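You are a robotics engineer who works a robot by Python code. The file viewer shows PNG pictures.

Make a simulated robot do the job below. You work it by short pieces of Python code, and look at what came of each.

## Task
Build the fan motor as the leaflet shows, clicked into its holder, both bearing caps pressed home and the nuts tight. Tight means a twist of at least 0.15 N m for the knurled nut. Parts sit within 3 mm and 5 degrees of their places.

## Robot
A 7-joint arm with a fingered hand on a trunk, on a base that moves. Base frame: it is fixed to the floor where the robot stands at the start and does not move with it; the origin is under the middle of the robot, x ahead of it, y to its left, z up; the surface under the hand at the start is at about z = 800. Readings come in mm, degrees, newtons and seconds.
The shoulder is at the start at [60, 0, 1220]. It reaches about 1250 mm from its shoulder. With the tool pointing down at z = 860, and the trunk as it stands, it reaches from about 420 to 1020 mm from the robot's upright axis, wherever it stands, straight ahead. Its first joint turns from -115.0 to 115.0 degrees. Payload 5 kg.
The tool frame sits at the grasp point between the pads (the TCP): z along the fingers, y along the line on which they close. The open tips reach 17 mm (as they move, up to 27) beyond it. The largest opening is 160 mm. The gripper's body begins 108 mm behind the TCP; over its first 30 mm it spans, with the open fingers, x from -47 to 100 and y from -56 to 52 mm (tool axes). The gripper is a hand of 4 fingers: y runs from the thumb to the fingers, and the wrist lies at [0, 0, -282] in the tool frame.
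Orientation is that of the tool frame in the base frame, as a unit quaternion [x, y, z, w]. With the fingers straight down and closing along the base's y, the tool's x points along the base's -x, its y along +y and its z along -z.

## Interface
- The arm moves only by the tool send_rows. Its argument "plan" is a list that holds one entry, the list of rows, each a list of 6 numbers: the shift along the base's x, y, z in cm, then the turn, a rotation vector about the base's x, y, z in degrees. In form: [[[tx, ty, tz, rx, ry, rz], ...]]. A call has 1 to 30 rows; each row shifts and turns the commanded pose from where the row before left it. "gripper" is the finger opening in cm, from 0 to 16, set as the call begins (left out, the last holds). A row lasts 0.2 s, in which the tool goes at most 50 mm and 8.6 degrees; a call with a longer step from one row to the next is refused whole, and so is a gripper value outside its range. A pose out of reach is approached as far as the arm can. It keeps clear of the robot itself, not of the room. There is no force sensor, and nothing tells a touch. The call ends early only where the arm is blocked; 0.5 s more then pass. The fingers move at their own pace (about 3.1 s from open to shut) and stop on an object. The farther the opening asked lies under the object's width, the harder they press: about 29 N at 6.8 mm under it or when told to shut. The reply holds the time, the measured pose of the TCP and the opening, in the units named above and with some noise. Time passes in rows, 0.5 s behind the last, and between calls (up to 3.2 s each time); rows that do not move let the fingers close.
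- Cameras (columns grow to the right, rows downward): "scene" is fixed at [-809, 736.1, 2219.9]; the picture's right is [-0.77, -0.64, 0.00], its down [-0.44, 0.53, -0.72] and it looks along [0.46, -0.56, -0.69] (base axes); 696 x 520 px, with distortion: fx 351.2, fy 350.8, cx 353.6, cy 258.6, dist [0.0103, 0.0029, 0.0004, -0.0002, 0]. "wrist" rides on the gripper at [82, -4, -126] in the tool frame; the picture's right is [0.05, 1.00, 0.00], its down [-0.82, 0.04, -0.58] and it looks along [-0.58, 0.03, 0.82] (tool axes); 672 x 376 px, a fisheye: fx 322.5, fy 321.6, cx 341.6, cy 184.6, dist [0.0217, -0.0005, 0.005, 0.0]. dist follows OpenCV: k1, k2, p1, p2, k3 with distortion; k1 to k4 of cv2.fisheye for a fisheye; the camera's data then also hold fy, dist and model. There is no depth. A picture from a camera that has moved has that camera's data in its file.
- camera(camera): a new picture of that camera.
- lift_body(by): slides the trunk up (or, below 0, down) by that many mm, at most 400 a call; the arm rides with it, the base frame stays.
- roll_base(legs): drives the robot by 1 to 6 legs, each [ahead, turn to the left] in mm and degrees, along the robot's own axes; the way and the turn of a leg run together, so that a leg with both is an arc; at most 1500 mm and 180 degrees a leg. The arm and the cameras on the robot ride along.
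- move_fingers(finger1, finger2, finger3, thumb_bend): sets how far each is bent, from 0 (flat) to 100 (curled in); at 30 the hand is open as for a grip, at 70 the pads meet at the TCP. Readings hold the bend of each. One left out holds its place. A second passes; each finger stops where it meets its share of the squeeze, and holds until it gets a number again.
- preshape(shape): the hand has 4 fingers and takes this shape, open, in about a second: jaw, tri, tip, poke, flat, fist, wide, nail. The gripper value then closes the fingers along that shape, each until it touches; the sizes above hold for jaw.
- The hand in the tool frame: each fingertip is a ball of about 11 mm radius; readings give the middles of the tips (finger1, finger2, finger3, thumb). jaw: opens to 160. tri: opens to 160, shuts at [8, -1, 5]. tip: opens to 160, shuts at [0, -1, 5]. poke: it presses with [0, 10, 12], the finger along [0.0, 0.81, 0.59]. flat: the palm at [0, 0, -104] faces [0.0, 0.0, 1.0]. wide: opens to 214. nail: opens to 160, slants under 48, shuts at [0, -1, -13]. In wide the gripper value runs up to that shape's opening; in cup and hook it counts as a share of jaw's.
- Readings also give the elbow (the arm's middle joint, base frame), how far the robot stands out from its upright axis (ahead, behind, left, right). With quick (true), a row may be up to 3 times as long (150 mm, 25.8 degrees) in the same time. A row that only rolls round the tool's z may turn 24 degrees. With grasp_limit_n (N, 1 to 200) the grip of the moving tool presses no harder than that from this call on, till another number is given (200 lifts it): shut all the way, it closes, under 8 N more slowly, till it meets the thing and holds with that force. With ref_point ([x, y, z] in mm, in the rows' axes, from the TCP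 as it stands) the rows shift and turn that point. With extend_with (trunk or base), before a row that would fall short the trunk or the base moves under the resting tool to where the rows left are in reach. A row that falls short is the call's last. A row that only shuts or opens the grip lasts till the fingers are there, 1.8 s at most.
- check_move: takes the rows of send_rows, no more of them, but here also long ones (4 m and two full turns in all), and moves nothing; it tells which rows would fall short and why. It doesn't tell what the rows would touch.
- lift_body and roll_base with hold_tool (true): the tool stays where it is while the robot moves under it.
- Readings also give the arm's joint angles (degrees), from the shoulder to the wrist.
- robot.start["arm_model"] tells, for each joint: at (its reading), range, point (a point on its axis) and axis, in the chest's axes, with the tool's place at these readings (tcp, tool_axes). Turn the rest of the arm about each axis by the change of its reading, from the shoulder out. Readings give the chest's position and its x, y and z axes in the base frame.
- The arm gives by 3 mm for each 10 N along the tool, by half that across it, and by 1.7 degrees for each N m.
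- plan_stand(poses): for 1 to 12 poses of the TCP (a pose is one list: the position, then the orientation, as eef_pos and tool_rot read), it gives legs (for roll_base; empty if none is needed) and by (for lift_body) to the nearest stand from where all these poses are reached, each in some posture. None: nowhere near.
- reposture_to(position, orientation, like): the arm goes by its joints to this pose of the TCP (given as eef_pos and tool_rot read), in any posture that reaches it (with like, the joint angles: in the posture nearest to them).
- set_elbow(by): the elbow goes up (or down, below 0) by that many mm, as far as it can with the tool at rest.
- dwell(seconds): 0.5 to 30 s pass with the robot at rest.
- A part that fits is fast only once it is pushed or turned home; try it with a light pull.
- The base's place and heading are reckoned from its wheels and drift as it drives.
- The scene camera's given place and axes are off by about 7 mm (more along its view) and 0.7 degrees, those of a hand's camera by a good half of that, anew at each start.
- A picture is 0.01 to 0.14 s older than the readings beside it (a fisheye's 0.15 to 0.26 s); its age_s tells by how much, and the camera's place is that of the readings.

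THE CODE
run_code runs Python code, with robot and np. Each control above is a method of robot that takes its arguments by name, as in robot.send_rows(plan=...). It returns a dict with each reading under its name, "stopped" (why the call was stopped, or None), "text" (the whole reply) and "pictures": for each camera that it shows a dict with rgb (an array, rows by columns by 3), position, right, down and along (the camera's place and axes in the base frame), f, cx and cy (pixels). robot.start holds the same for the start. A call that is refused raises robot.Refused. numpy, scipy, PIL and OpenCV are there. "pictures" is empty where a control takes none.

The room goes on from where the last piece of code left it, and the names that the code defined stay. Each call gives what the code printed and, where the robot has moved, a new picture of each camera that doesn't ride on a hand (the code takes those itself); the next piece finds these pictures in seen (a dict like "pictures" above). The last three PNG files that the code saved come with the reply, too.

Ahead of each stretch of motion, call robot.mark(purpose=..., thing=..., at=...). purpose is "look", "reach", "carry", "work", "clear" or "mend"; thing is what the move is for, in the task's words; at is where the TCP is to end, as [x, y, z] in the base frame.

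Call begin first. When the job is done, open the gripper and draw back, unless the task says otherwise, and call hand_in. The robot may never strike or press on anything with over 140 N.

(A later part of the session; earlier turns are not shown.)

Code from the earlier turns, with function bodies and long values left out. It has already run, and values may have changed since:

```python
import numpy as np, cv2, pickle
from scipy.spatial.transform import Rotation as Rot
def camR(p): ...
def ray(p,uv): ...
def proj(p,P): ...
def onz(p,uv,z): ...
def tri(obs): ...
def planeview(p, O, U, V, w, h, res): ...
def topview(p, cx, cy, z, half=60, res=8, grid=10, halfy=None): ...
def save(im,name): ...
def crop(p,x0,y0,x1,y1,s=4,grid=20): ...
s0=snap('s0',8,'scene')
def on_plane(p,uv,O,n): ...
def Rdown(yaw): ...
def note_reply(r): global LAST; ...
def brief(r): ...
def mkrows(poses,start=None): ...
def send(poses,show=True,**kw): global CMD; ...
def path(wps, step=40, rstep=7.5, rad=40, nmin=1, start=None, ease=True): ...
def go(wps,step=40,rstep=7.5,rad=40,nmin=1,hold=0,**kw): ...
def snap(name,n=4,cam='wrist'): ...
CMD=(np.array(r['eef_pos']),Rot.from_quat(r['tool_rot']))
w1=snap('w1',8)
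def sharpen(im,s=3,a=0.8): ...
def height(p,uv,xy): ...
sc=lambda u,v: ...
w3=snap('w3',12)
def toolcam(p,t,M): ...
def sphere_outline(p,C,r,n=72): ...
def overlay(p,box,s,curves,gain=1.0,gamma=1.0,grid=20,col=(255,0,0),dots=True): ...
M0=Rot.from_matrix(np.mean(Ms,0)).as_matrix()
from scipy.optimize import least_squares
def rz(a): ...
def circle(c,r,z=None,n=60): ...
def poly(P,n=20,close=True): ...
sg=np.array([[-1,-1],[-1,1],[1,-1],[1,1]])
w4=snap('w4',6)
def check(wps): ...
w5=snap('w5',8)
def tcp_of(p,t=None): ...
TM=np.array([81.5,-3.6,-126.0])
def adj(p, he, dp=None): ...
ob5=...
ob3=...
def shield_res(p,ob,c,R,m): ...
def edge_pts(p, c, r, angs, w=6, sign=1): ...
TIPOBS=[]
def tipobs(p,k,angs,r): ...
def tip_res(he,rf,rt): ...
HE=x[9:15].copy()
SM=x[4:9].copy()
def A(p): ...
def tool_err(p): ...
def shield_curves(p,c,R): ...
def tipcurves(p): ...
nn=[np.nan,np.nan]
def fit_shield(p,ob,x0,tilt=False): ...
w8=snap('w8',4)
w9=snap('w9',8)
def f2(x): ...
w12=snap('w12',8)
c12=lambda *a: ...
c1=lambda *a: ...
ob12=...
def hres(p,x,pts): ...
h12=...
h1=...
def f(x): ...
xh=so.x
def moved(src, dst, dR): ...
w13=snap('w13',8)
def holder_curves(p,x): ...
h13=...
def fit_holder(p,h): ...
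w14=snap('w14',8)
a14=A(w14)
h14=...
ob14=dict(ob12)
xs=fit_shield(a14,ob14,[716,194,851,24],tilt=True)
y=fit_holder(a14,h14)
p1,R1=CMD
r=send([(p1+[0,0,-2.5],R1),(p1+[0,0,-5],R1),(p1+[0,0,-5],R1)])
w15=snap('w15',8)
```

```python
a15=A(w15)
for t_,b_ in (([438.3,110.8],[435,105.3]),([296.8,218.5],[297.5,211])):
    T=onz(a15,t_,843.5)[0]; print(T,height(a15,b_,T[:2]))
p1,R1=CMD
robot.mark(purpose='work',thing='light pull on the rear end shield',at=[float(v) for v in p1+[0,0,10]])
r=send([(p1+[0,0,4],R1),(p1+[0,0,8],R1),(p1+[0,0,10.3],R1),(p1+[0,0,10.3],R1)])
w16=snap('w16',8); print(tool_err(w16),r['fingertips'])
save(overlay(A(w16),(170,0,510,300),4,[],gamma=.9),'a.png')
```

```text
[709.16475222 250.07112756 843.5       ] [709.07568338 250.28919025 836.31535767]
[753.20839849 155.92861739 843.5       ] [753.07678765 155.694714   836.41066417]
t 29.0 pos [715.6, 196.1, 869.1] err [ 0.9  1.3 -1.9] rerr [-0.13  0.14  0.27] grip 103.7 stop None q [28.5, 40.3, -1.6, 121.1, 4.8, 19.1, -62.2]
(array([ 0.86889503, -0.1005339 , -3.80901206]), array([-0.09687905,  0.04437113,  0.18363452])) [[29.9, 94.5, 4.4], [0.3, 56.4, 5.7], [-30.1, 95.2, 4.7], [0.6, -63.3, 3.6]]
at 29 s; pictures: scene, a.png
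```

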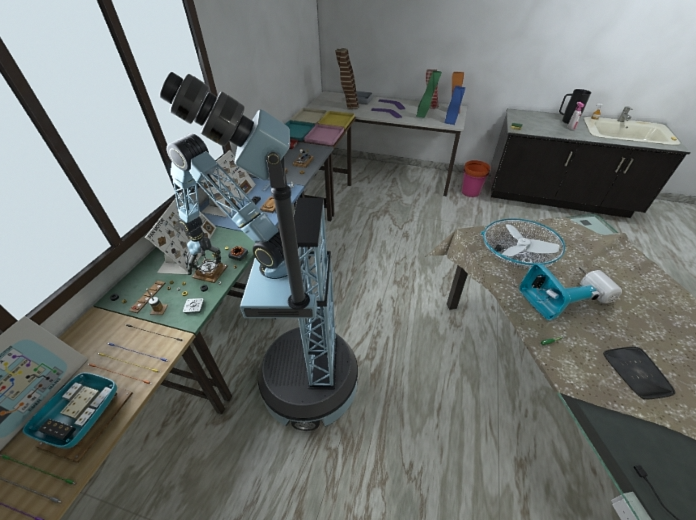

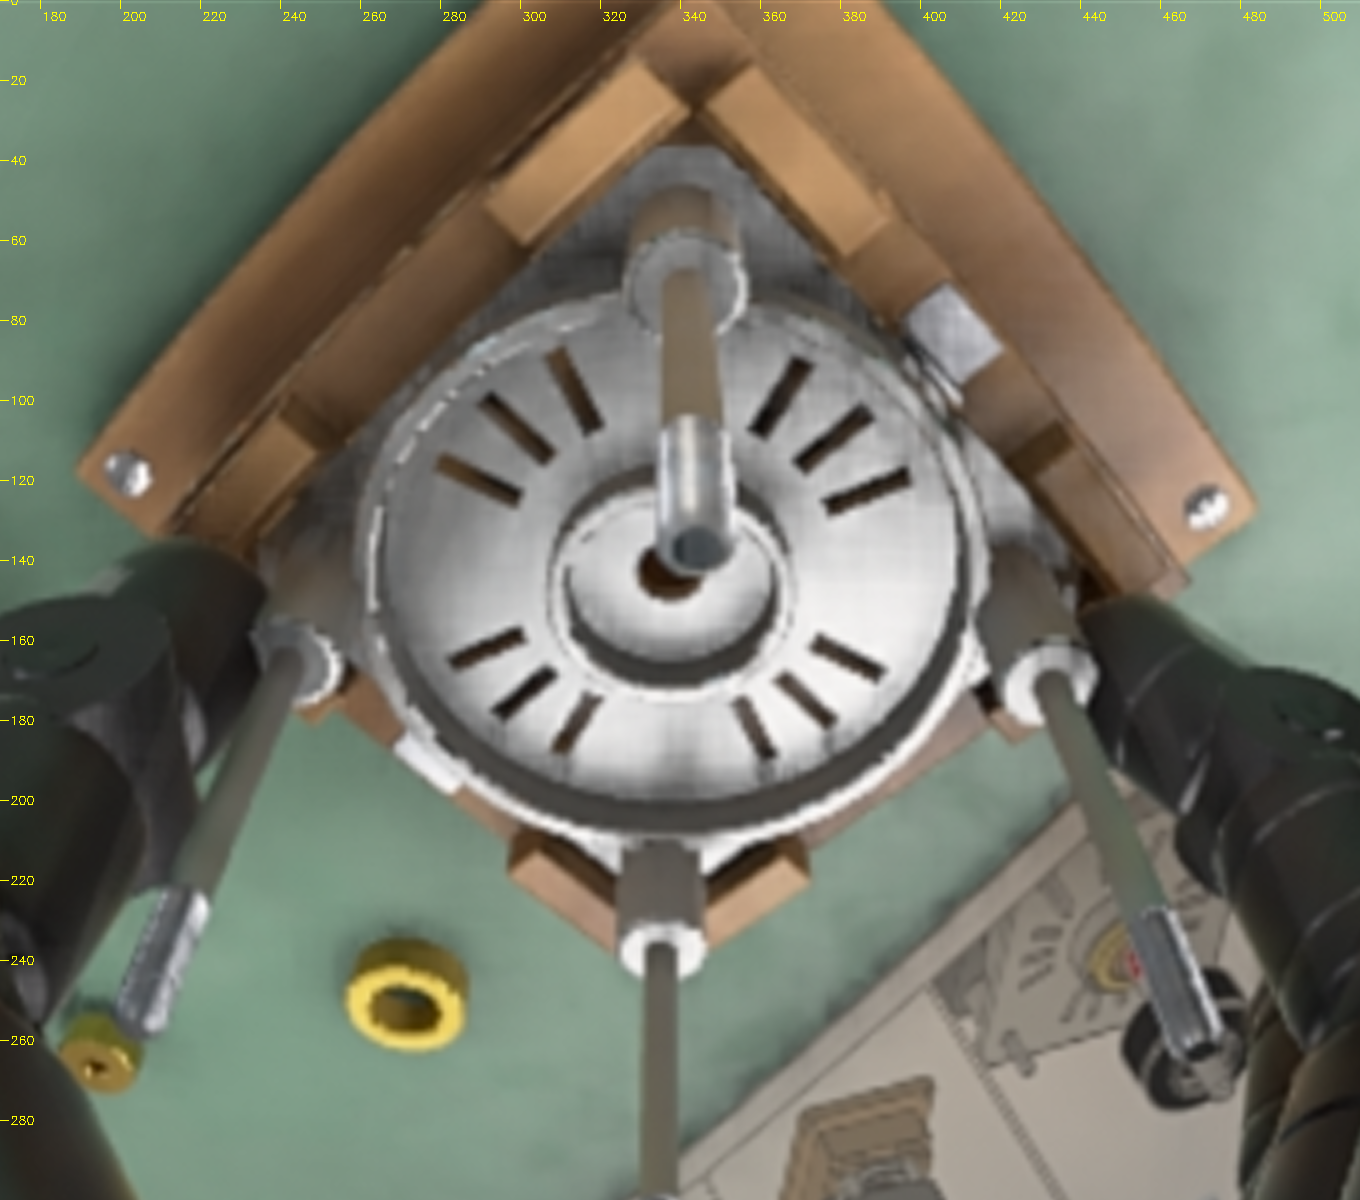

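```python
h3=r'''
def gray(p): return p['rgb'].astype(np.float32).mean(2)
def track(pa,pb,uv,w=10,guess=(0,0)):
    ga,gb=gray(pa),gray(pb)
    T=cv2.getRectSubPix(ga,(2*w+1,2*w+1),tuple(float(v) for v in uv))
    M=np.array([[1,0,uv[0]-w+guess[0]],[0,1,uv[1]-w+guess[1]]],np.float32)
    cc,M=cv2.findTransformECC(T,gb,M,cv2.MOTION_TRANSLATION,(3,60,1e-5),None,3)
    return M[:,2]+w,cc
def camshift(pa,pb,pts):
    # camera motion from a to b; pts: (u,v,z) on still things in a
    a=A(pa); P=np.array([onz(a,q[:2],q[2])[0] for q in pts]); uv=np.array([track(pa,pb,q[:2])[0] for q in pts])
    def f(d): return np.r_[(proj(adj(pa,HE,d),P)-uv).ravel()/.15,d[3:]/.15]
    so=least_squares(f,np.zeros(6)); return so.x.round(2),so.fun[:-3].std().round(1)
'''
open('h3.py','w').write(h3); exec(h3)
pts=[(201.5,118,810),(471.5,127,810),(271,250,810),(194,265,813),(332,20,843),(360,20,843),(470,258,860),(300,218,843),(368,218,843),(412,84,841)]
print(camshift(w15,w16,pts),camshift(w15,w14,pts))
p1,R1=CMD
r=send([(p1+[0,0,1.3],R1),(p1+[0,0,1.3],R1)])
w17=snap('w17',8); print(camshift(w15,w17,pts))
```

```text
(array([-0.13, -0.4 ,  0.78,  0.15, -0.03, -0.01]), np.float64(1.1)) (array([-0.17, -0.4 ,  0.18,  0.16, -0.08,  0.01]), np.float64(1.0))
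t 29.5 pos [715.6, 196.1, 869.3] err [ 0.9  1.3 -3. ] rerr [-0.13  0.15  0.16] grip 103.6 stop None q [28.5, 40.2, -1.6, 121.2, 4.8, 19.0, -62.1]
(array([-0.26, -0.34,  0.93,  0.17, -0.08,  0.01]), np.float64(1.4))
at 30 s; pictures: scene
```

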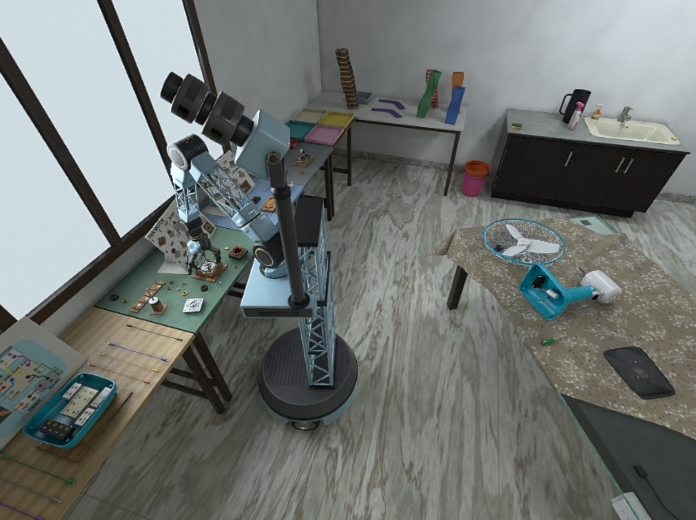

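```python
b1=adj(w1,HE,xh[14:20])
save(topview(b1,700,130,810,150,4,20,halfy=190),'a.png')
save(topview(b1,640,420,810,150,4,20,halfy=170),'b.png')
s=snap('s17',8,'scene')
save(topview(s0,740,400,808,200,3,20,halfy=230),'c.png')
```

```text
at 30 s; pictures: a.png, b.png, c.png
```

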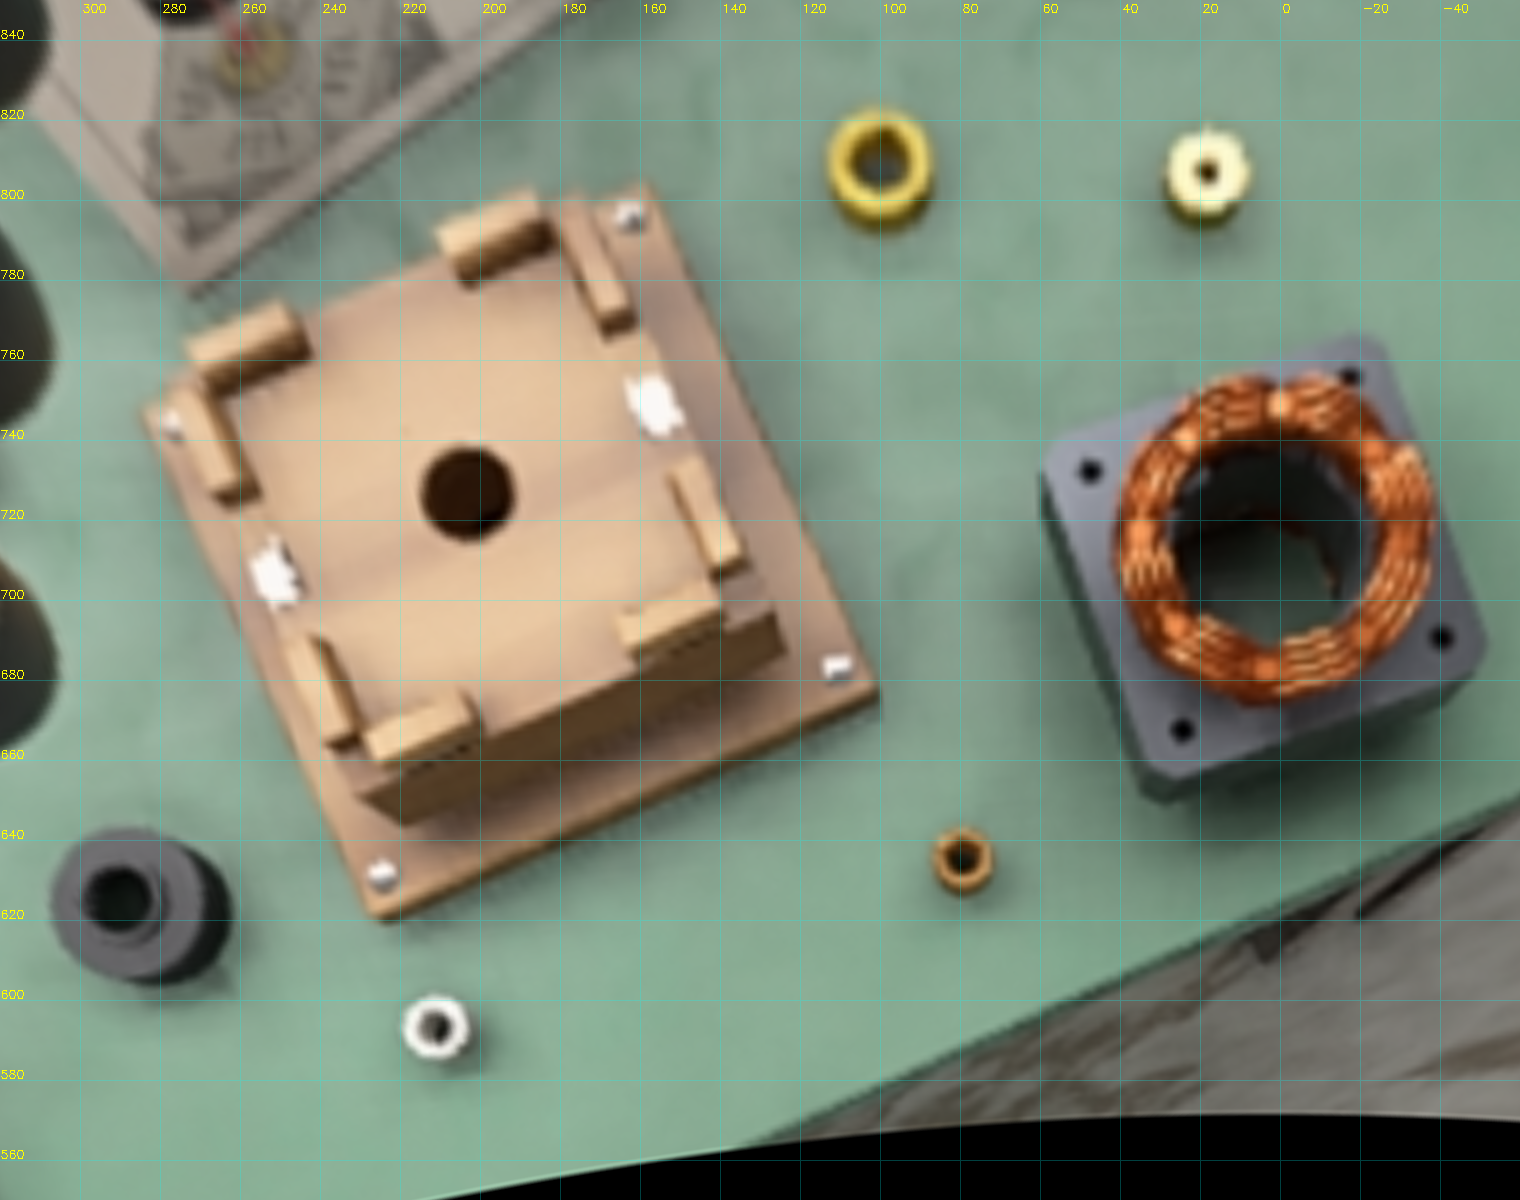

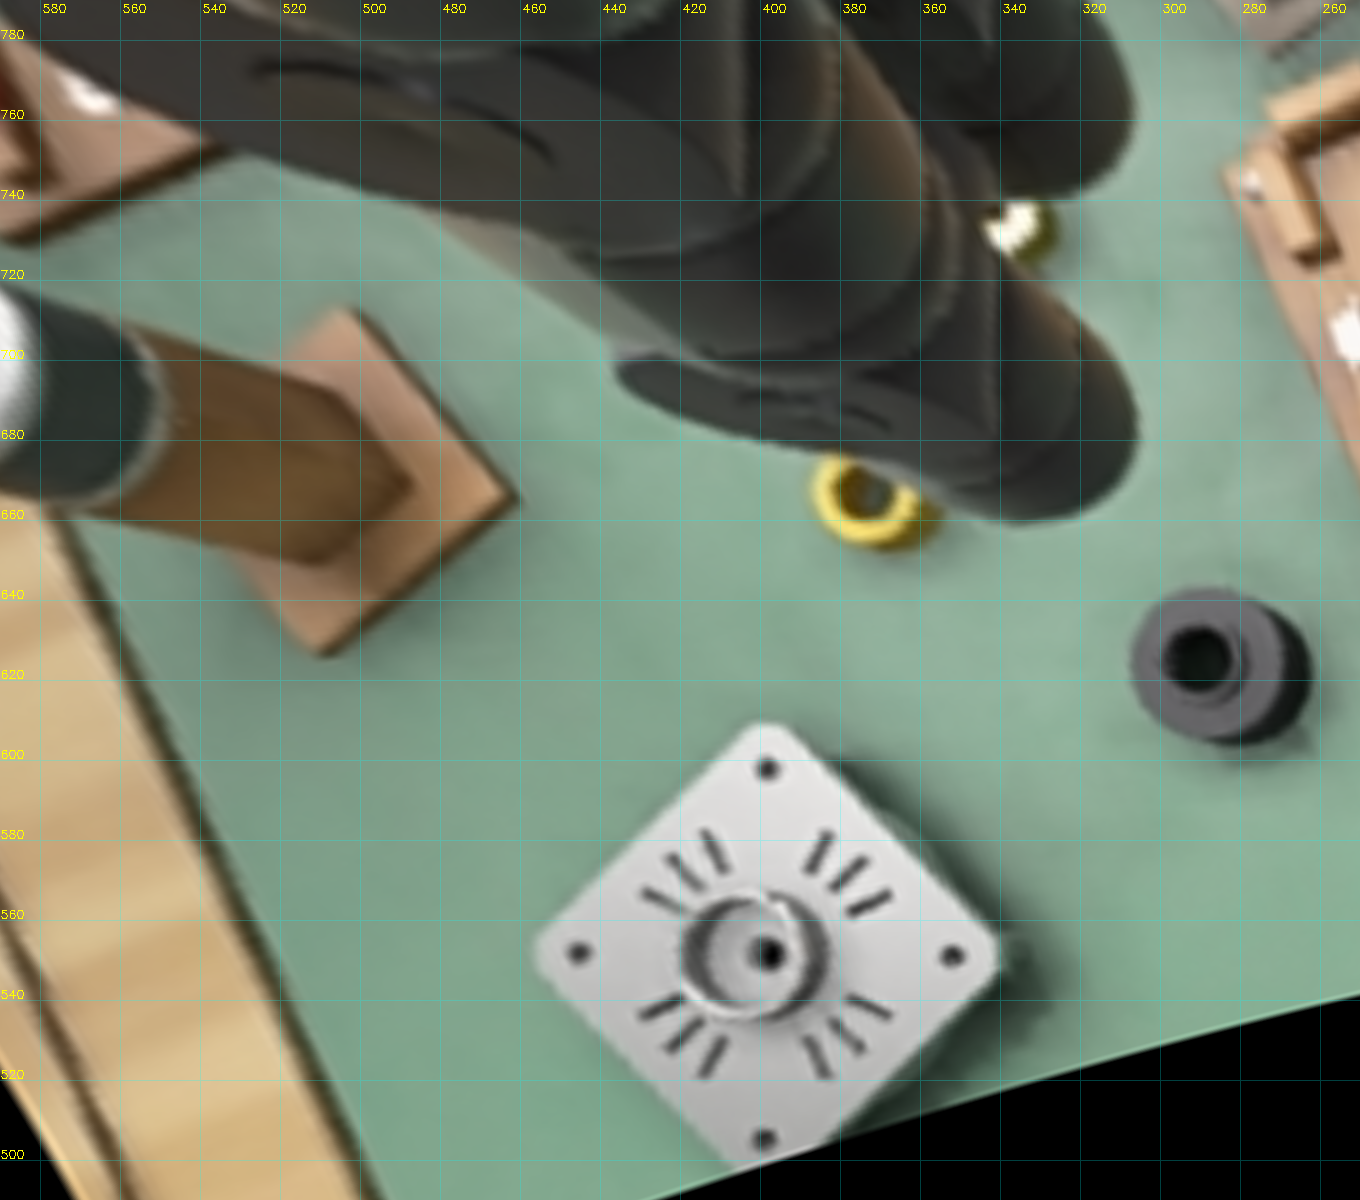

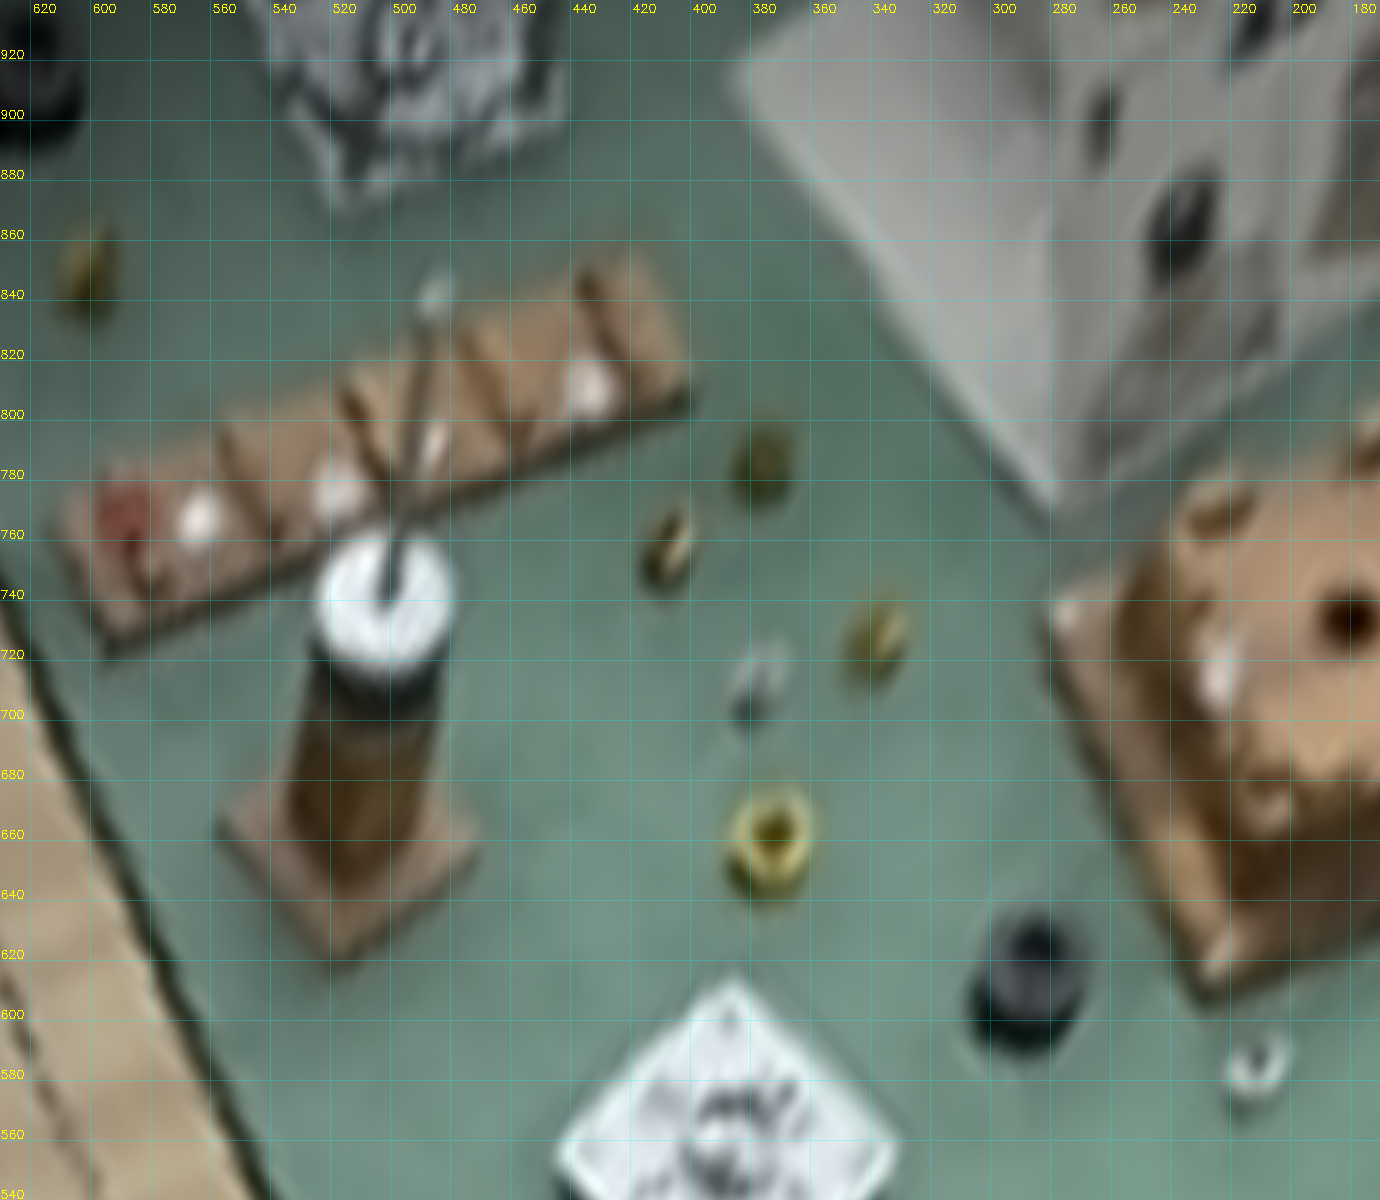

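```python
a17=A(w17)
ob17=dict(post=c12([296,660],[688,288],[663,951],[1048,685]),tip=c12([140,1016],[696,548],nn,[1199,1049]),c=np.array(nn),
  so=c12([485,398],[868,411],[501,714],[830,722]),si=c12([551,459],[802,465],[551,673],[783,680]))
xs=fit_shield(a17,ob17,[716,194,851,24],tilt=True)
def radial(p,c,ang,r0,r1,z0,z1,res=10,n=None):
    # vertical plane through the axis along direction ang: unwrap not possible in depth; draws model circles instead
    pass
c=xs[:3]
cs=[proj(a17,circle(c,r_,c[2]+h,120)) for r_,h in ((13.3,0),(13.3,7),(15.3,7),(37,0),(37,9),(39.5,9),(4.5,0))]
save(overlay(a17,(250,60,430,220),7,cs,gamma=.9,grid=10),'a.png')
cs=[proj(a17,circle([809,100,0],r_,h,40)) for r_,h in ((13,798),(13,809),(8,809))]
save(overlay(a17,(245,222,300,272),12,cs,gamma=.9,grid=10),'b.png')
def onx(p,uv,x):
    tc=toolcam(p,TM+HE[:3],Rot.from_rotvec(HE[3:6],degrees=True).as_matrix()@M0); return on_plane(tc,uv,np.array([x,0,0]),np.array([1,0,0])).round(1)
print(onx(w9,[190,163],14),onx(w9,[125,222],17),onx(w9,[497,177],12),onx(w9,[538,240],12))
```

```text
[714.07 193.76 841.39  24.65   0.07  -0.06] 1.3 0.53
[ 14.  -63.5 -19.4] [ 17.  -71.2 -60.2] [ 12.   68.2 -16.7] [ 12.   69.2 -56.1]
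at 30 s; pictures: a.png, b.png
```

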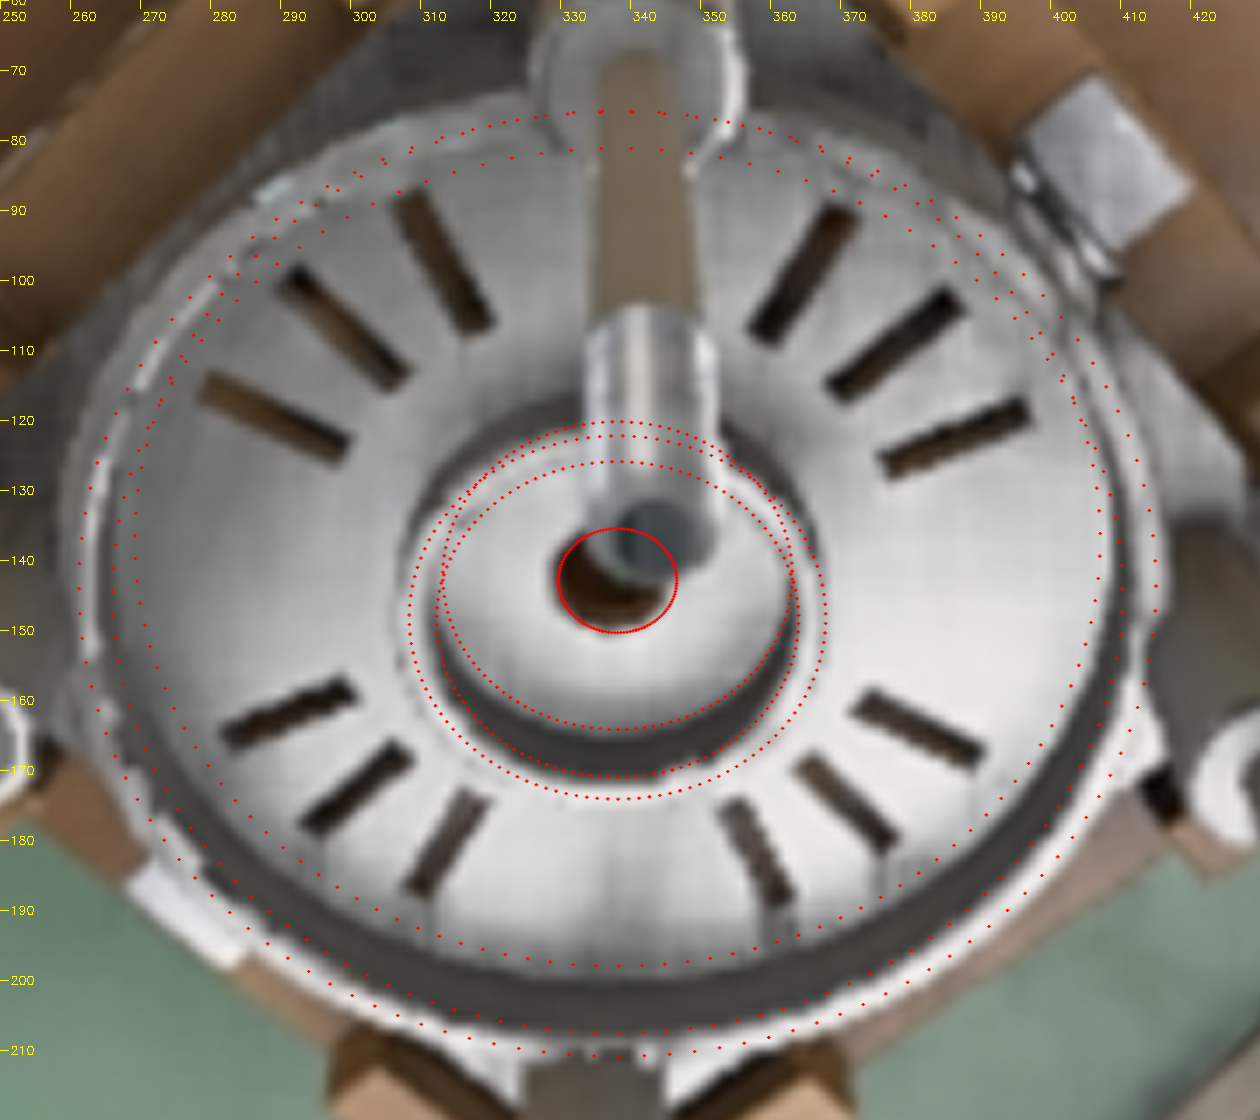

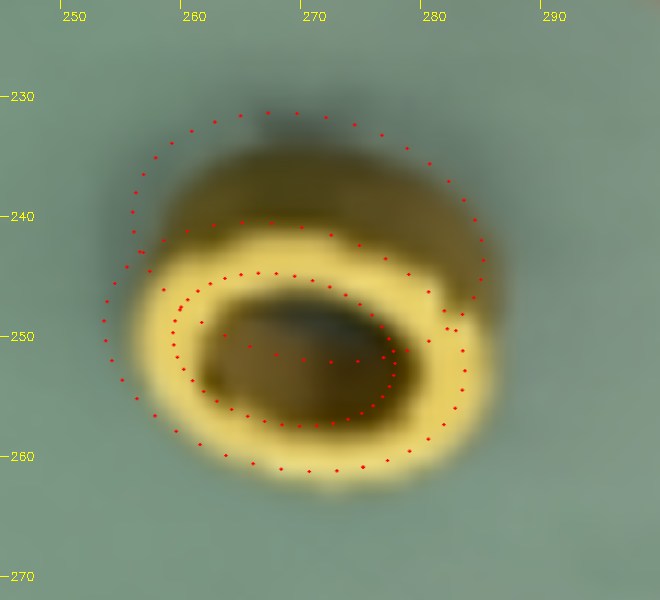

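```python
h4=r'''
HC=np.array([714.0,194.0]); HY=24.55; ZP=841.0   # holder centre, yaw, top of the rear shield's plate
def hp(x,y,z): return np.r_[HC,0]+rz(HY)@np.array([x,y,z],float)
OBJ={ # cylinders: x,y,r,z0,z1 ; boxes: x,y,hx,hy,yaw,z0,z1
 'feltA':(809,100,13,800,810),'nutA':(806,18,10.5,800,814),'stator':(700,8,41,41,20,800,836),'coil':(700,8,36,800,846),
 'bushA':(635,79,7.5,800,814),'spacerA':(593,211,8,800,814),'capA':(623,284,19,800,821),'feltB':(667,374,13,800,810),
 'front':(551,392,41,41,45,800,827),'standbase':(668,505,30,30,40,800,807),'rotor':(668,505,22,800,880),'shaft':(668,505,4,800,960),
 'nutB':(733,338,10.5,800,814),'spacerB':(717,378,8,800,814),'nutC':(790,375,10.5,800,814),'bushB':(763,406,7.5,800,814),
 'tray':(798,510,24,107,24.5,800,812),'nutD':(850,607,10.5,800,814),'capB':(917,627,19,800,821),
 'hbase':(714,194,70,70,24.55,800,810),'hblock':(714,194,53,53,24.55,800,845)}
for i,s_ in enumerate(([-1,-1],[-1,1],[1,-1],[1,1])):
    q=hp(32*s_[0],32*s_[1],0); OBJ['stud%d'%i]=(q[0],q[1],3,800,924); OBJ['post%d'%i]=(q[0],q[1],6,800,866)
LBL=np.array([780.,274,802]); LU=np.array([.604,-.797,0]); LH=np.array([.797,.604,0]); LV=LH*.543+np.array([0,0,.84]); LN=np.cross(LU,LV)
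def sdf(o,P):
    if len(o)==5: d=np.hypot(P[:,0]-o[0],P[:,1]-o[1])-o[2]; z0,z1=o[3:]
    else:
        q=np.abs(((P-[o[0],o[1],0])@rz(o[4]))[:,:2])-np.array(o[2:4]); d=np.linalg.norm(np.maximum(q,0),axis=1)+np.minimum(q.max(1),0); z0,z1=o[5:]
    dz=np.maximum(P[:,2]-z1,z0-P[:,2]); return np.hypot(np.maximum(d,0),np.maximum(dz,0))+np.minimum(np.maximum(d,dz),0)
def sdf_leaf(P):
    q=P-LBL; u=q@LU; v=q@LV; n=q@LN
    return np.sqrt((np.maximum(-u,0)+np.maximum(u-417,0))**2+(np.maximum(-v,0)+np.maximum(v-295,0))**2+n**2)
def hand(op,idle=(95,110,125)):
    S=[]
    def seg(a,b,ra,rb,n=5):
        for t in np.linspace(0,1,n): S.append([*(np.array(a)*(1-t)+np.array(b)*t),ra*(1-t)+rb*t])
    yf=op/2+10.5; yt=-(op/2+13)
    fm=(0,36+.55*yf,-54); fd=(0,yf+13,-17); seg((0,yf,6),fd,10.5,12); seg(fd,fm,12,14); seg(fm,(0,42,-108),14,16)
    tm=(0,-33+.6*yt,-58); td=(0,yt-6,-19); seg((0,yt,4),td,13,14); seg(td,tm,14,18); seg(tm,(0,-40,-120),18,18)
    for y in idle:
        z=np.interp(y,[90,95,101,113,122,127],[6,4.5,2,-5.7,-13,-17])
        for x in(-30,30):
            m=(x,np.interp(y,[90,127],[82,88]),np.interp(y,[90,127],[-58,-65])); seg((x,y,z),m,11,14,6); seg(m,(x,42,-108),14,16)
    for x in(-30,0,30):
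        for y in(-35,0,35): S.append([x,y,-126,22])
    S.append([85,-4,-128,20]); S.append([0,0,-200,50]); S.append([0,0,-282,55])
    return np.array(S)
def clear(p,R,op,skip=(),idle=(95,110,125),top=3,extra=None):
    S=hand(op,idle)
    if extra is not None: S=np.vstack([S,extra])
    P=np.array(p)+R.apply(S[:,:3]); out=[]
    for k,o in OBJ.items():
        if k not in skip: out.append((round(float((sdf(o,P)-S[:,3]).min()),1),k))
    out.append((round(float((sdf_leaf(P)-S[:,3]).min()),1),'leaflet'))
    return sorted(out)[:top]
def clearpath(ps,op,skip=(),idle=(95,110,125),extra=None):
    best={}
    for p,R in ps:
        for d,k in clear(p,R,op,skip,idle,6,extra): best[k]=min(best.get(k,1e9),d)
    return sorted((d,k) for k,d in best.items())[:5]
def yawscan(name,op,z=818,skip=()):
    o=OBJ[name]; print(name,[(y,)+clear([o[0],o[1],z],Rdown(y),op,(name,)+tuple(skip))[0] for y in range(-245,101,15) if clear([o[0],o[1],z],Rdown(y),op,(name,)+tuple(skip))[0][0]>4])
'''
open('h4.py','w').write(h4); exec(h4)
for n_ in ('feltA','feltB','bushA','bushB','capA','capB','spacerA','spacerB'): yawscan(n_,OBJ[n_][2]*2+16)
```

```text
feltA [(-185, 5.6, 'stator'), (-140, 9.6, 'hbase'), (-125, 13.0, 'hbase')]
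feltB [(-35, 6.4, 'standbase')]
bushA [(-245, 8.6, 'hbase'), (-230, 9.5, 'hbase'), (-215, 12.4, 'hbase'), (-200, 15.6, 'stator'), (55, 4.7, 'stator'), (70, 10.6, 'stator'), (85, 16.7, 'hbase'), (100, 11.1, 'hbase')]
bushB [(-215, 5.5, 'nutB')]
capA [(-230, 5.0, 'stud1'), (-200, 9.9, 'hbase'), (-65, 4.6, 'spacerB'), (85, 9.4, 'front'), (100, 15.7, 'stud1')]
capB [(-245, 7.9, 'nutD'), (-230, 9.4, 'nutD'), (-215, 12.6, 'tray'), (-200, 21.0, 'tray'), (-185, 39.0, 'tray'), (-170, 54.4, 'nutD'), (-155, 51.8, 'nutD'), (-140, 41.8, 'nutD'), (-125, 31.4, 'nutD'), (-110, 20.9, 'nutD'), (-95, 11.8, 'nutD'), (-80, 6.2, 'nutD'), (-65, 6.6, 'nutD'), (-50, 12.7, 'nutD'), (-35, 22.1, 'nutD'), (-20, 32.6, 'nutD'), (-5, 43.0, 'nutD'), (10, 52.9, 'nutD'), (25, 53.4, 'nutD'), (40, 43.9, 'nutD'), (55, 33.7, 'nutD'), (70, 18.7, 'nutD'), (85, 8.8, 'nutD'), (100, 7.5, 'nutD')]
spacerA [(-200, 8.1, 'hbase'), (-170, 8.0, 'stud1'), (40, 6.7, 'front'), (55, 5.7, 'hbase')]
spacerB []
at 30 s; pictures: none, as the robot has not moved
```

```python
def mark(purpose,thing,at): robot.mark(purpose=purpose,thing=thing,at=[round(float(v),1) for v in at])
p1,R1=CMD
up=p1+[0,0,80]
mark('clear','rear end shield with studs',up)
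ps=[(p1+[0,0,-3],R1)]*3+path([(up,None)],step=30,start=(p1+[0,0,-3],R1))
print(clearpath(ps[3:],125,skip=('hblock',)))
wps=[([760,150,955],Rdown(-75)),([805,104,925],Rdown(-125)),([809,100,842],Rdown(-130))]
ps2=path(wps,rad=50,step=30,rstep=8,start=(up,R1)); print(len(ps2),clearpath(ps2[:6],120),clearpath(ps2[6:],50))
r=send(ps,gripper=12.5)
mark('reach','felt ring',[809,100,818])
r=send(ps2+[ps2[-1]],gripper=4.2); print(r['fingertips'])
w18=snap('w18',8); print(tool_err(w18))
save(overlay(A(w18),(0,0,672,376),2,tipcurves(w18)+[proj(A(w18),circle([809,100,809],13))],gamma=.8,grid=40),'a.png')
```

```text
[(13.2, 'stud0'), (13.5, 'post0'), (15.0, 'post3'), (15.3, 'stud3'), (26.3, 'leaflet')]
17 [(22.0, 'stud0'), (22.1, 'stud3'), (44.9, 'stud2'), (49.4, 'leaflet'), (71.5, 'stud1')] [(19.7, 'stud0'), (21.4, 'hblock'), (21.8, 'hbase'), (22.1, 'stud2'), (23.9, 'feltA')]
t 31.4 pos [714.6, 196.9, 949.2] err [-0.1  2.1 -3.1] rerr [ 0.07 -0.01  0.27] grip 127.9 stop None q [27.9, 31.3, -2.2, 121.9, 3.7, 27.1, -61.1]
t 35.4 pos [808.0, 101.5, 841.9] err [-1.   1.5 -0.1] rerr [ 0.26 -0.01  0.16] grip 43.2 stop None q [22.2, 50.1, -22.7, 108.3, 37.9, 29.3, 9.4]
[[29.5, 125.0, -14.2], [-0.6, 31.2, 6.7], [-30.4, 123.7, -12.5], [-0.6, -34.5, 4.0]]
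(array([-0.67748663,  2.35095826, -1.58242753]), array([0.15565815, 0.10754987, 0.16709433]))
at 35 s; pictures: scene, a.png
```

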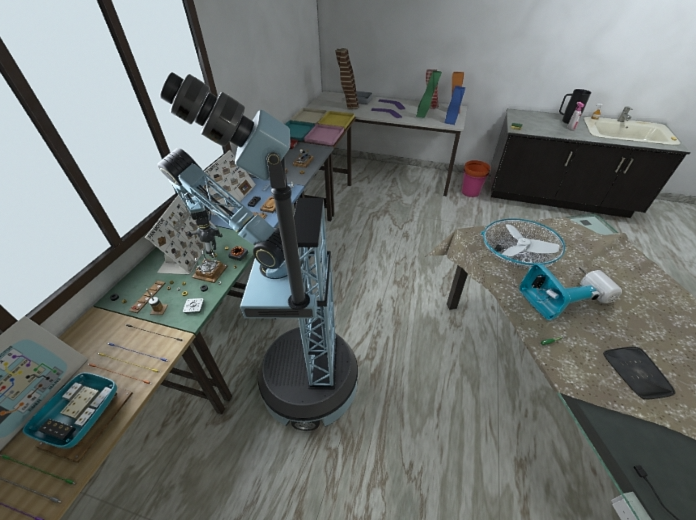

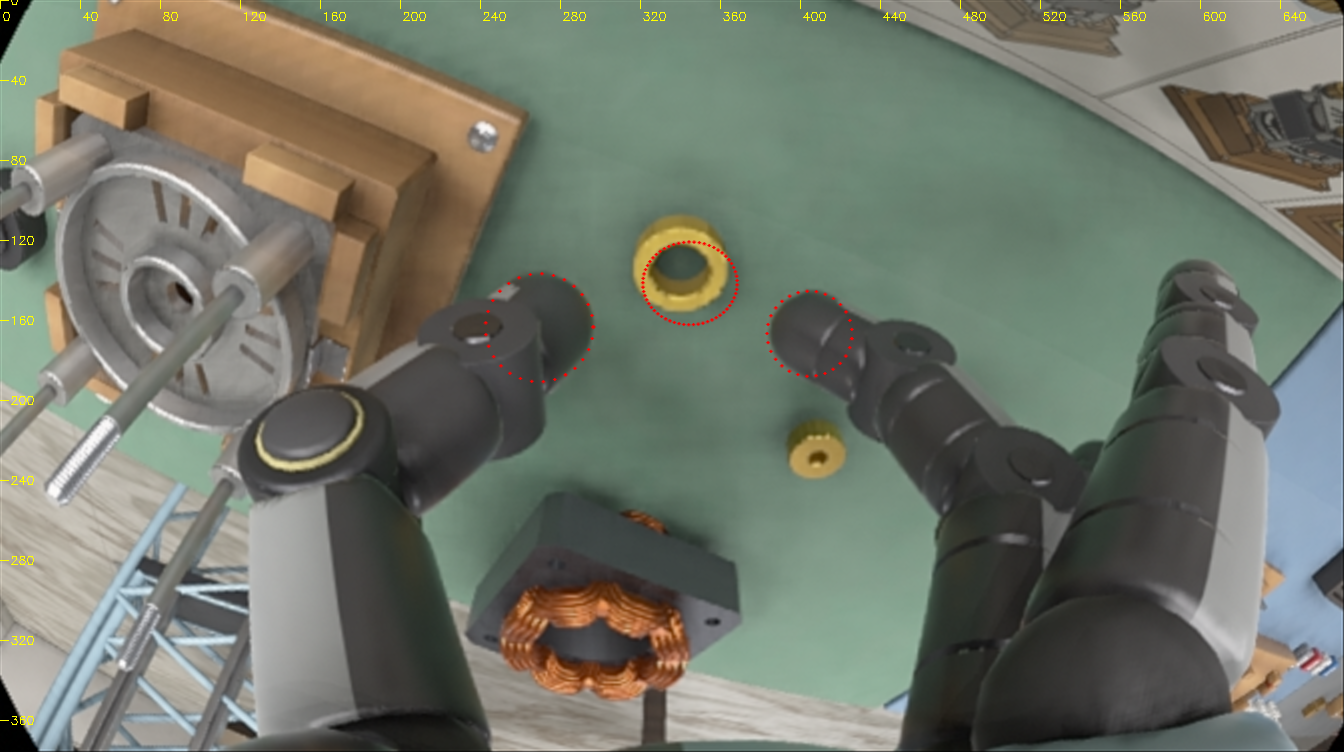

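```python
save(overlay(w18,(0,0,280,340),4,[],gamma=.9),'a.png')
save(np.hstack([overlay(w18,(305,95,375,165),10,[],gamma=1,grid=10),overlay(w18,(380,195,440,265),10,[],gamma=1,grid=10)]),'b.png')
```

```text
at 35 s; pictures: a.png, b.png
```

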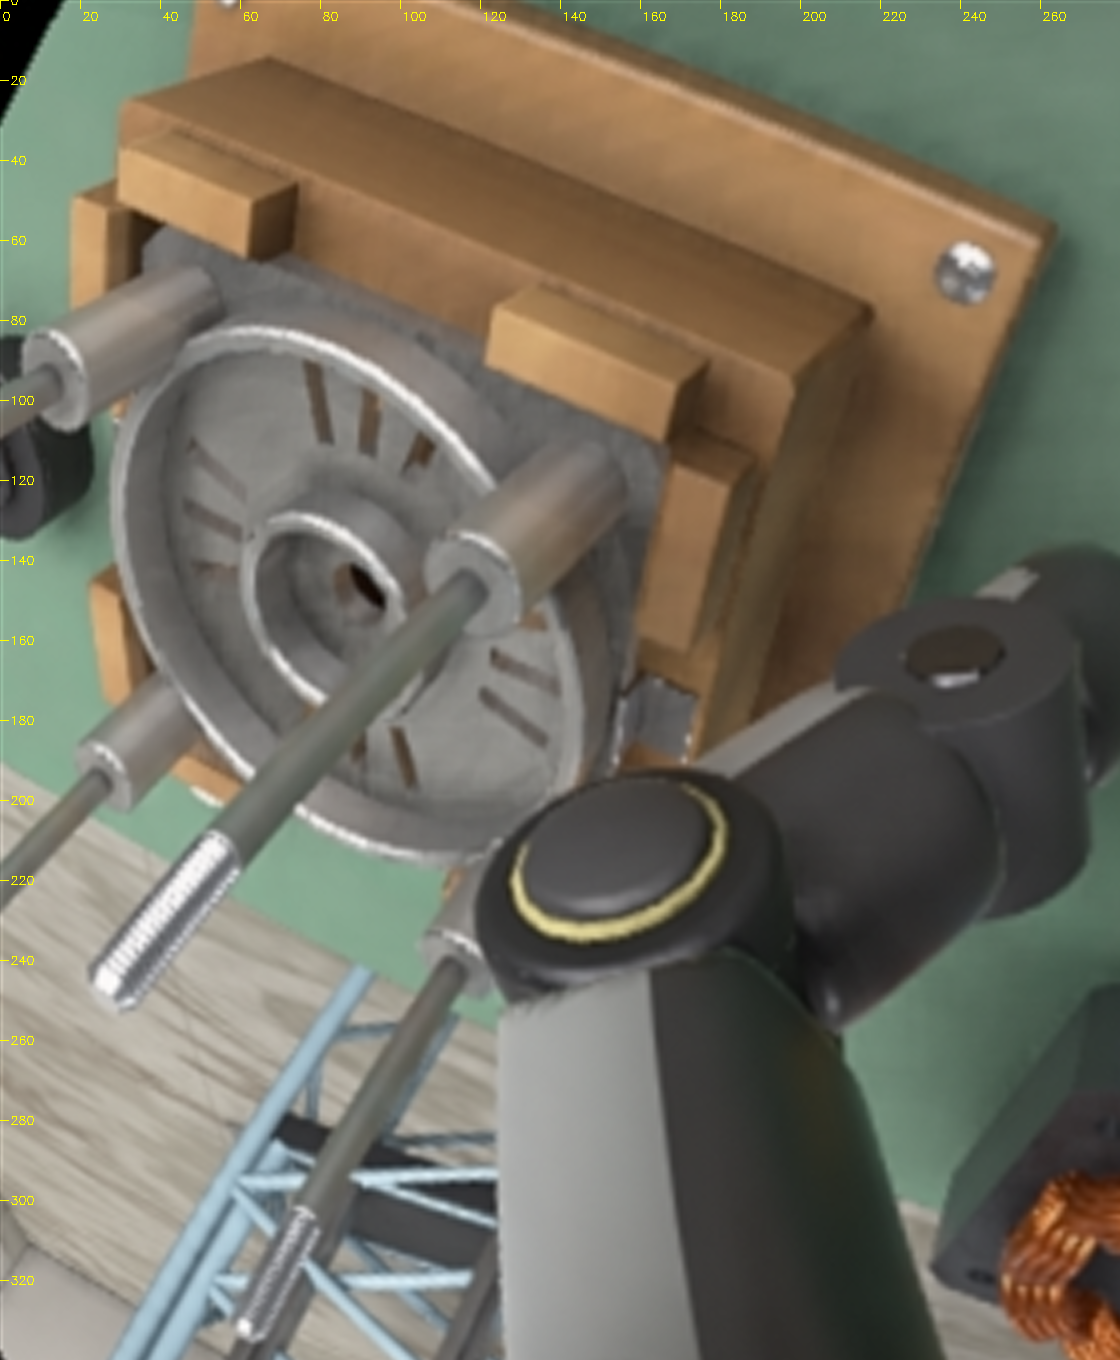

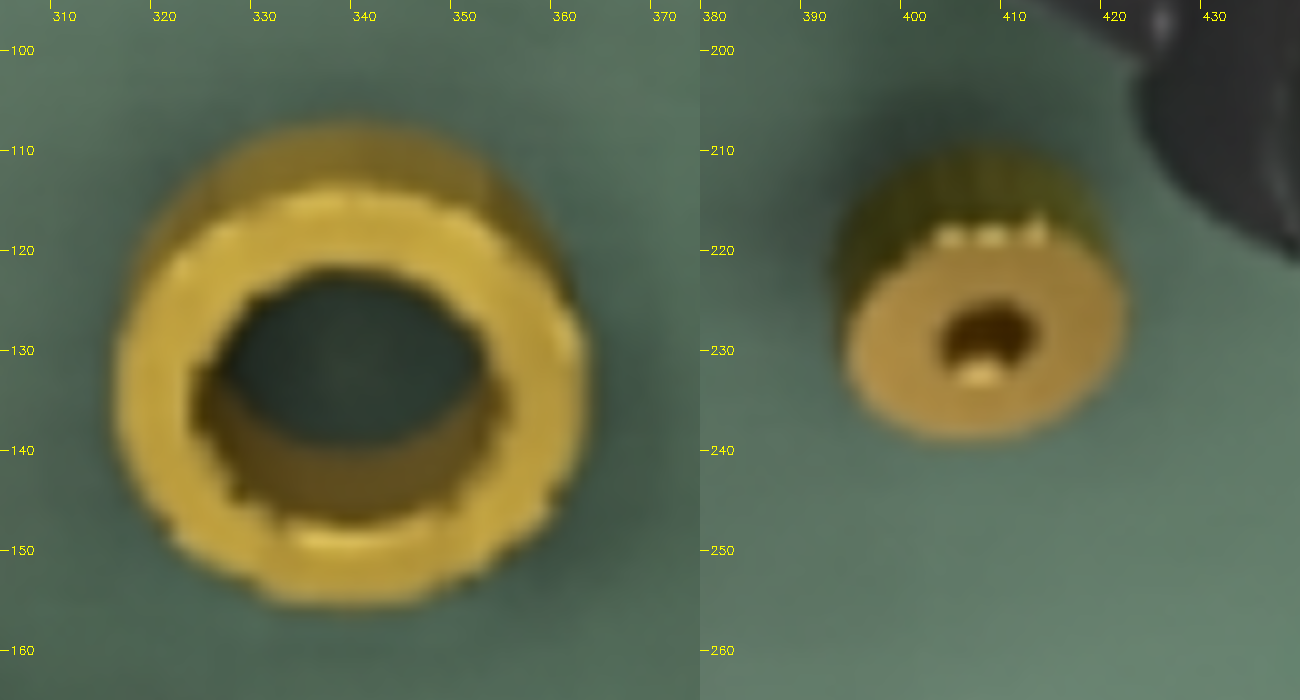

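```python
def F(p,usecmd=True):
    if 'reply' not in p or p['model']!='fisheye': return p
    e,Rt=tcp_of(p); e2=np.array(p['reply']['eef_pos']); R2=Rot.from_quat(p['reply']['tool_rot'])
    pos=(e+e2)/2
    if usecmd:
        d=p['cmd'][0]-pos; pos=pos+np.where(np.abs(d)<2.5,d*.25,0)
    R=Rot.concatenate([Rt,R2]).mean()
    q=dict(p); q['position']=pos+R.apply(TM); q['right'],q['down'],q['along']=(R.as_matrix()@M0).T; return q
c18=lambda *a:np.array(a,float)/4
h18={'b+-':c18(1038,245),'s+-':c18(965,273),'t+-':c18(793,385),'t++':c18(122,105),'Xo2':c18(118,150),'Xo1':c18(250,203),'Xo-1':c18(492,310),'Xo-2':c18(675,388)}
ob18=dict(post=c18([460,962],[105,775],[474,585],[54,381]),tip=c18([250,1328],nn,[112,990],nn),c=c18(360,585),so=c18(nn,nn,nn,[371,392]),si=c18(nn,nn,nn,[367,455]))
pts_obs={'feltA':[(w18,[339.9,134.7]),(w17,[271.1,251.6]),(w12,c12(396,929)),(w13,c12(414,978)),(w1,proj(b1,[809.7,100,810])[0])],
         'nutA':[(w18,[408.6,228.9]),(w17,c12(97,1068)),(w13,c12(107,1040)),(w1,proj(b1,[807,18,810])[0])]}
for h in (h12,h13,h14): 
    for k in ('xi1','xi2','yi-2'): h.pop(k,None)
BP=[w1,w12,w13,w17,w18,w4,w5]
h17=dict(h14); 
for k in h17: h17[k]=track(w14,w17,h14[k],8)[0]
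ob4={k:np.array([track(w3,w4,q,6,(-.7,-2))[0] if np.isfinite(q[0]) else q for q in np.atleast_2d(v)]) for k,v in ob3.items()}
TIPOBS=[t for t in TIPOBS if not(t[0] is w4 and t[1]==0)]
for p in (w8,w18): tipobs(p,3,np.arange(-90,20,8),13); tipobs(p,1,np.arange(-200,-80,8),10.5)
def unpack(x):
    return dict(he=x[:6],xh=x[6:20],m=x[20:25],sh=x[25:29],s0=x[29:33],pts=x[33:39].reshape(2,3),rr=x[39:41],dp=x[41:].reshape(-1,6))
def f(x):
    u=unpack(x); P={p['name']:adj(F(p),u['he'],d) for p,d in zip(BP,u['dp'])}; o=[]
    for n_,h in (('w1',h1),('w12',h12),('w13',h13),('w17',h17),('w18',h18)): o.append(hres(P[n_],u['xh'],h)/.6)
    for n_,ob in (('w17',ob17),('w18',ob18)): o.append(shield_res(P[n_],ob,u['sh'][:3],rz(u['sh'][3]),u['m'])/.5)
    for n_,ob in (('w4',ob4),('w5',ob5)): o.append(shield_res(P[n_],ob,u['s0'][:3],rz(u['s0'][3]),u['m'])/.5)
    for X,k in zip(u['pts'],pts_obs):
        for p,uv in pts_obs[k]: o.append((proj(P[p['name']],X)[0]-uv)/.35)
    o+= [u['he'][:3]/3,u['he'][3:]/.4,(u['dp']/[.7,.7,.7,.1,.1,.1]).ravel(),np.concatenate(tip_res(u['he'],*u['rr']))/1.5,[u['xh'][11]-44,u['xh'][12]-844]]
    return np.concatenate(o)
x0=np.r_[HE,xh,SM,714,194,841,24.5,937,502,803,24.4,809,100,809,806,18,813,10.5,13,np.zeros(6*len(BP))]
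so=least_squares(f,x0,loss='soft_l1'); u=unpack(so.x); sd_=unpack(np.sqrt(np.diag(np.linalg.inv(so.jac.T@so.jac))))
for k in u: print(k,u[k].round(2),'+-',sd_[k].round(2) if k!='dp' else '')
print(so.fun.std())
```

```text
Traceback (most recent call last):
  File "code42", line 35, in <module>
    so=least_squares(f,x0,loss='soft_l1'); u=unpack(so.x); sd_=unpack(np.sqrt(np.diag(np.linalg.inv(so.jac.T@so.jac))))
  File "code42", line 27, in f
    for n_,h in (('w1',h1),('w12',h12),('w13',h13),('w17',h17),('w18',h18)): o.append(hres(P[n_],u['xh'],h)/.6)
                                                                                      ~~~~^^^^^^^^^^^^^^^^^
  File "code28", line 15, in hres
    return np.concatenate([proj(p,c+R@np.array(M[k]))[0]-v for k,v in pts.items()])
                                               ~^^^
KeyError: 't+-'
at 35 s; pictures: none, as the robot has not moved
```

```python
def hres(p,x,pts):
    c=np.array([x[0],x[1],0]); R=rz(x[2]); ab,as_,at,zt,do,e1,e2,zb,di,zi,zbase=x[3:14]
    M={'c':[0,0,zt],'xo2':[-do,e2,zb],'xo1':[-do,e1,zb],'xo-1':[-do,-e1,zb],'xo-2':[-do,-e2,zb],
       'yo-2':[-e2,do,zb],'yo-1':[-e1,do,zb],'yo1':[e1,do,zb],'yo2':[e2,do,zb],
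       'Xo2':[do,e2,zb],'Xo1':[do,e1,zb],'Xo-1':[do,-e1,zb],'Xo-2':[do,-e2,zb],'Xi1':[di,e1,zt],'Xi-1':[di,-e1,zt]}
    for n_,s_ in zip(('--','-+','+-','++'),sg): M['b'+n_]=[*(s_*ab),zbase]; M['s'+n_]=[*(s_*as_),zbase+1]; M['t'+n_]=[*(s_*at),zt]
    return (proj(p,c+np.array([M[k] for k in pts])@R.T)-np.array(list(pts.values()))).ravel()
for h in (h12,h13): h.pop('t--',None); h.pop('t++',None)
so=least_squares(f,x0,loss='soft_l1'); u=unpack(so.x); sd_=unpack(np.sqrt(np.diag(np.linalg.inv(so.jac.T@so.jac))))
for k in u: print(k,u[k].round(2),'+-',sd_[k].round(2) if k!='dp' else '')
print(so.fun.std())
```

```text
he [-63.93 -54.32 251.33 -14.64   0.98 161.66] +- [4.61 1.66 2.75 1.05 0.32 0.69]
xh [ 640.64  148.07 -137.92   57.05   51.15   39.49  630.65   37.01   13.24   30.81  625.16   27.28  844.    579.28] +- [5.69 3.34 0.64 1.09 0.98 1.05 5.42 0.92 0.39 0.78 5.07 0.95 1.   5.34]
m [-60.11  87.51 246.84 -79.3  -54.23] +- [116.44 167.45 473.86 152.83 104.52]
sh [556.82 149.45 338.54  41.85] +- [231.35   4.18 780.12   0.73]
s0 [617.31 349.28 175.03  42.  ] +- [ 429.54  194.2  1333.34    0.66]
pts [[669.41 151.05 735.57]
 [202.06 506.07 161.75]] +- [[  6.82   3.88   6.29]
 [193.76 145.99 232.66]]
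rr [55.59 36.8 ] +- [3.03 2.87]
dp [[  92.1   153.15    0.1    16.46    4.31   -0.6 ]
 [  -0.11   -1.04  -11.64    0.42    2.16    0.07]
 [   0.19    0.83   -3.25   -0.05   -0.02    0.06]
 [  -1.38    0.34    1.25    0.19   -1.79    0.02]
 [-105.62   -1.44   19.32    0.03   63.99   -0.05]
 [   3.72    3.98    0.81    0.06   -0.24   -0.1 ]
 [-143.97  -97.04  -99.5    -0.21    2.51    0.09]
 [   0.      0.      0.      0.      0.      0.  ]] +- 
59.607123061894924
at 35 s; pictures: none, as the robot has not moved
```

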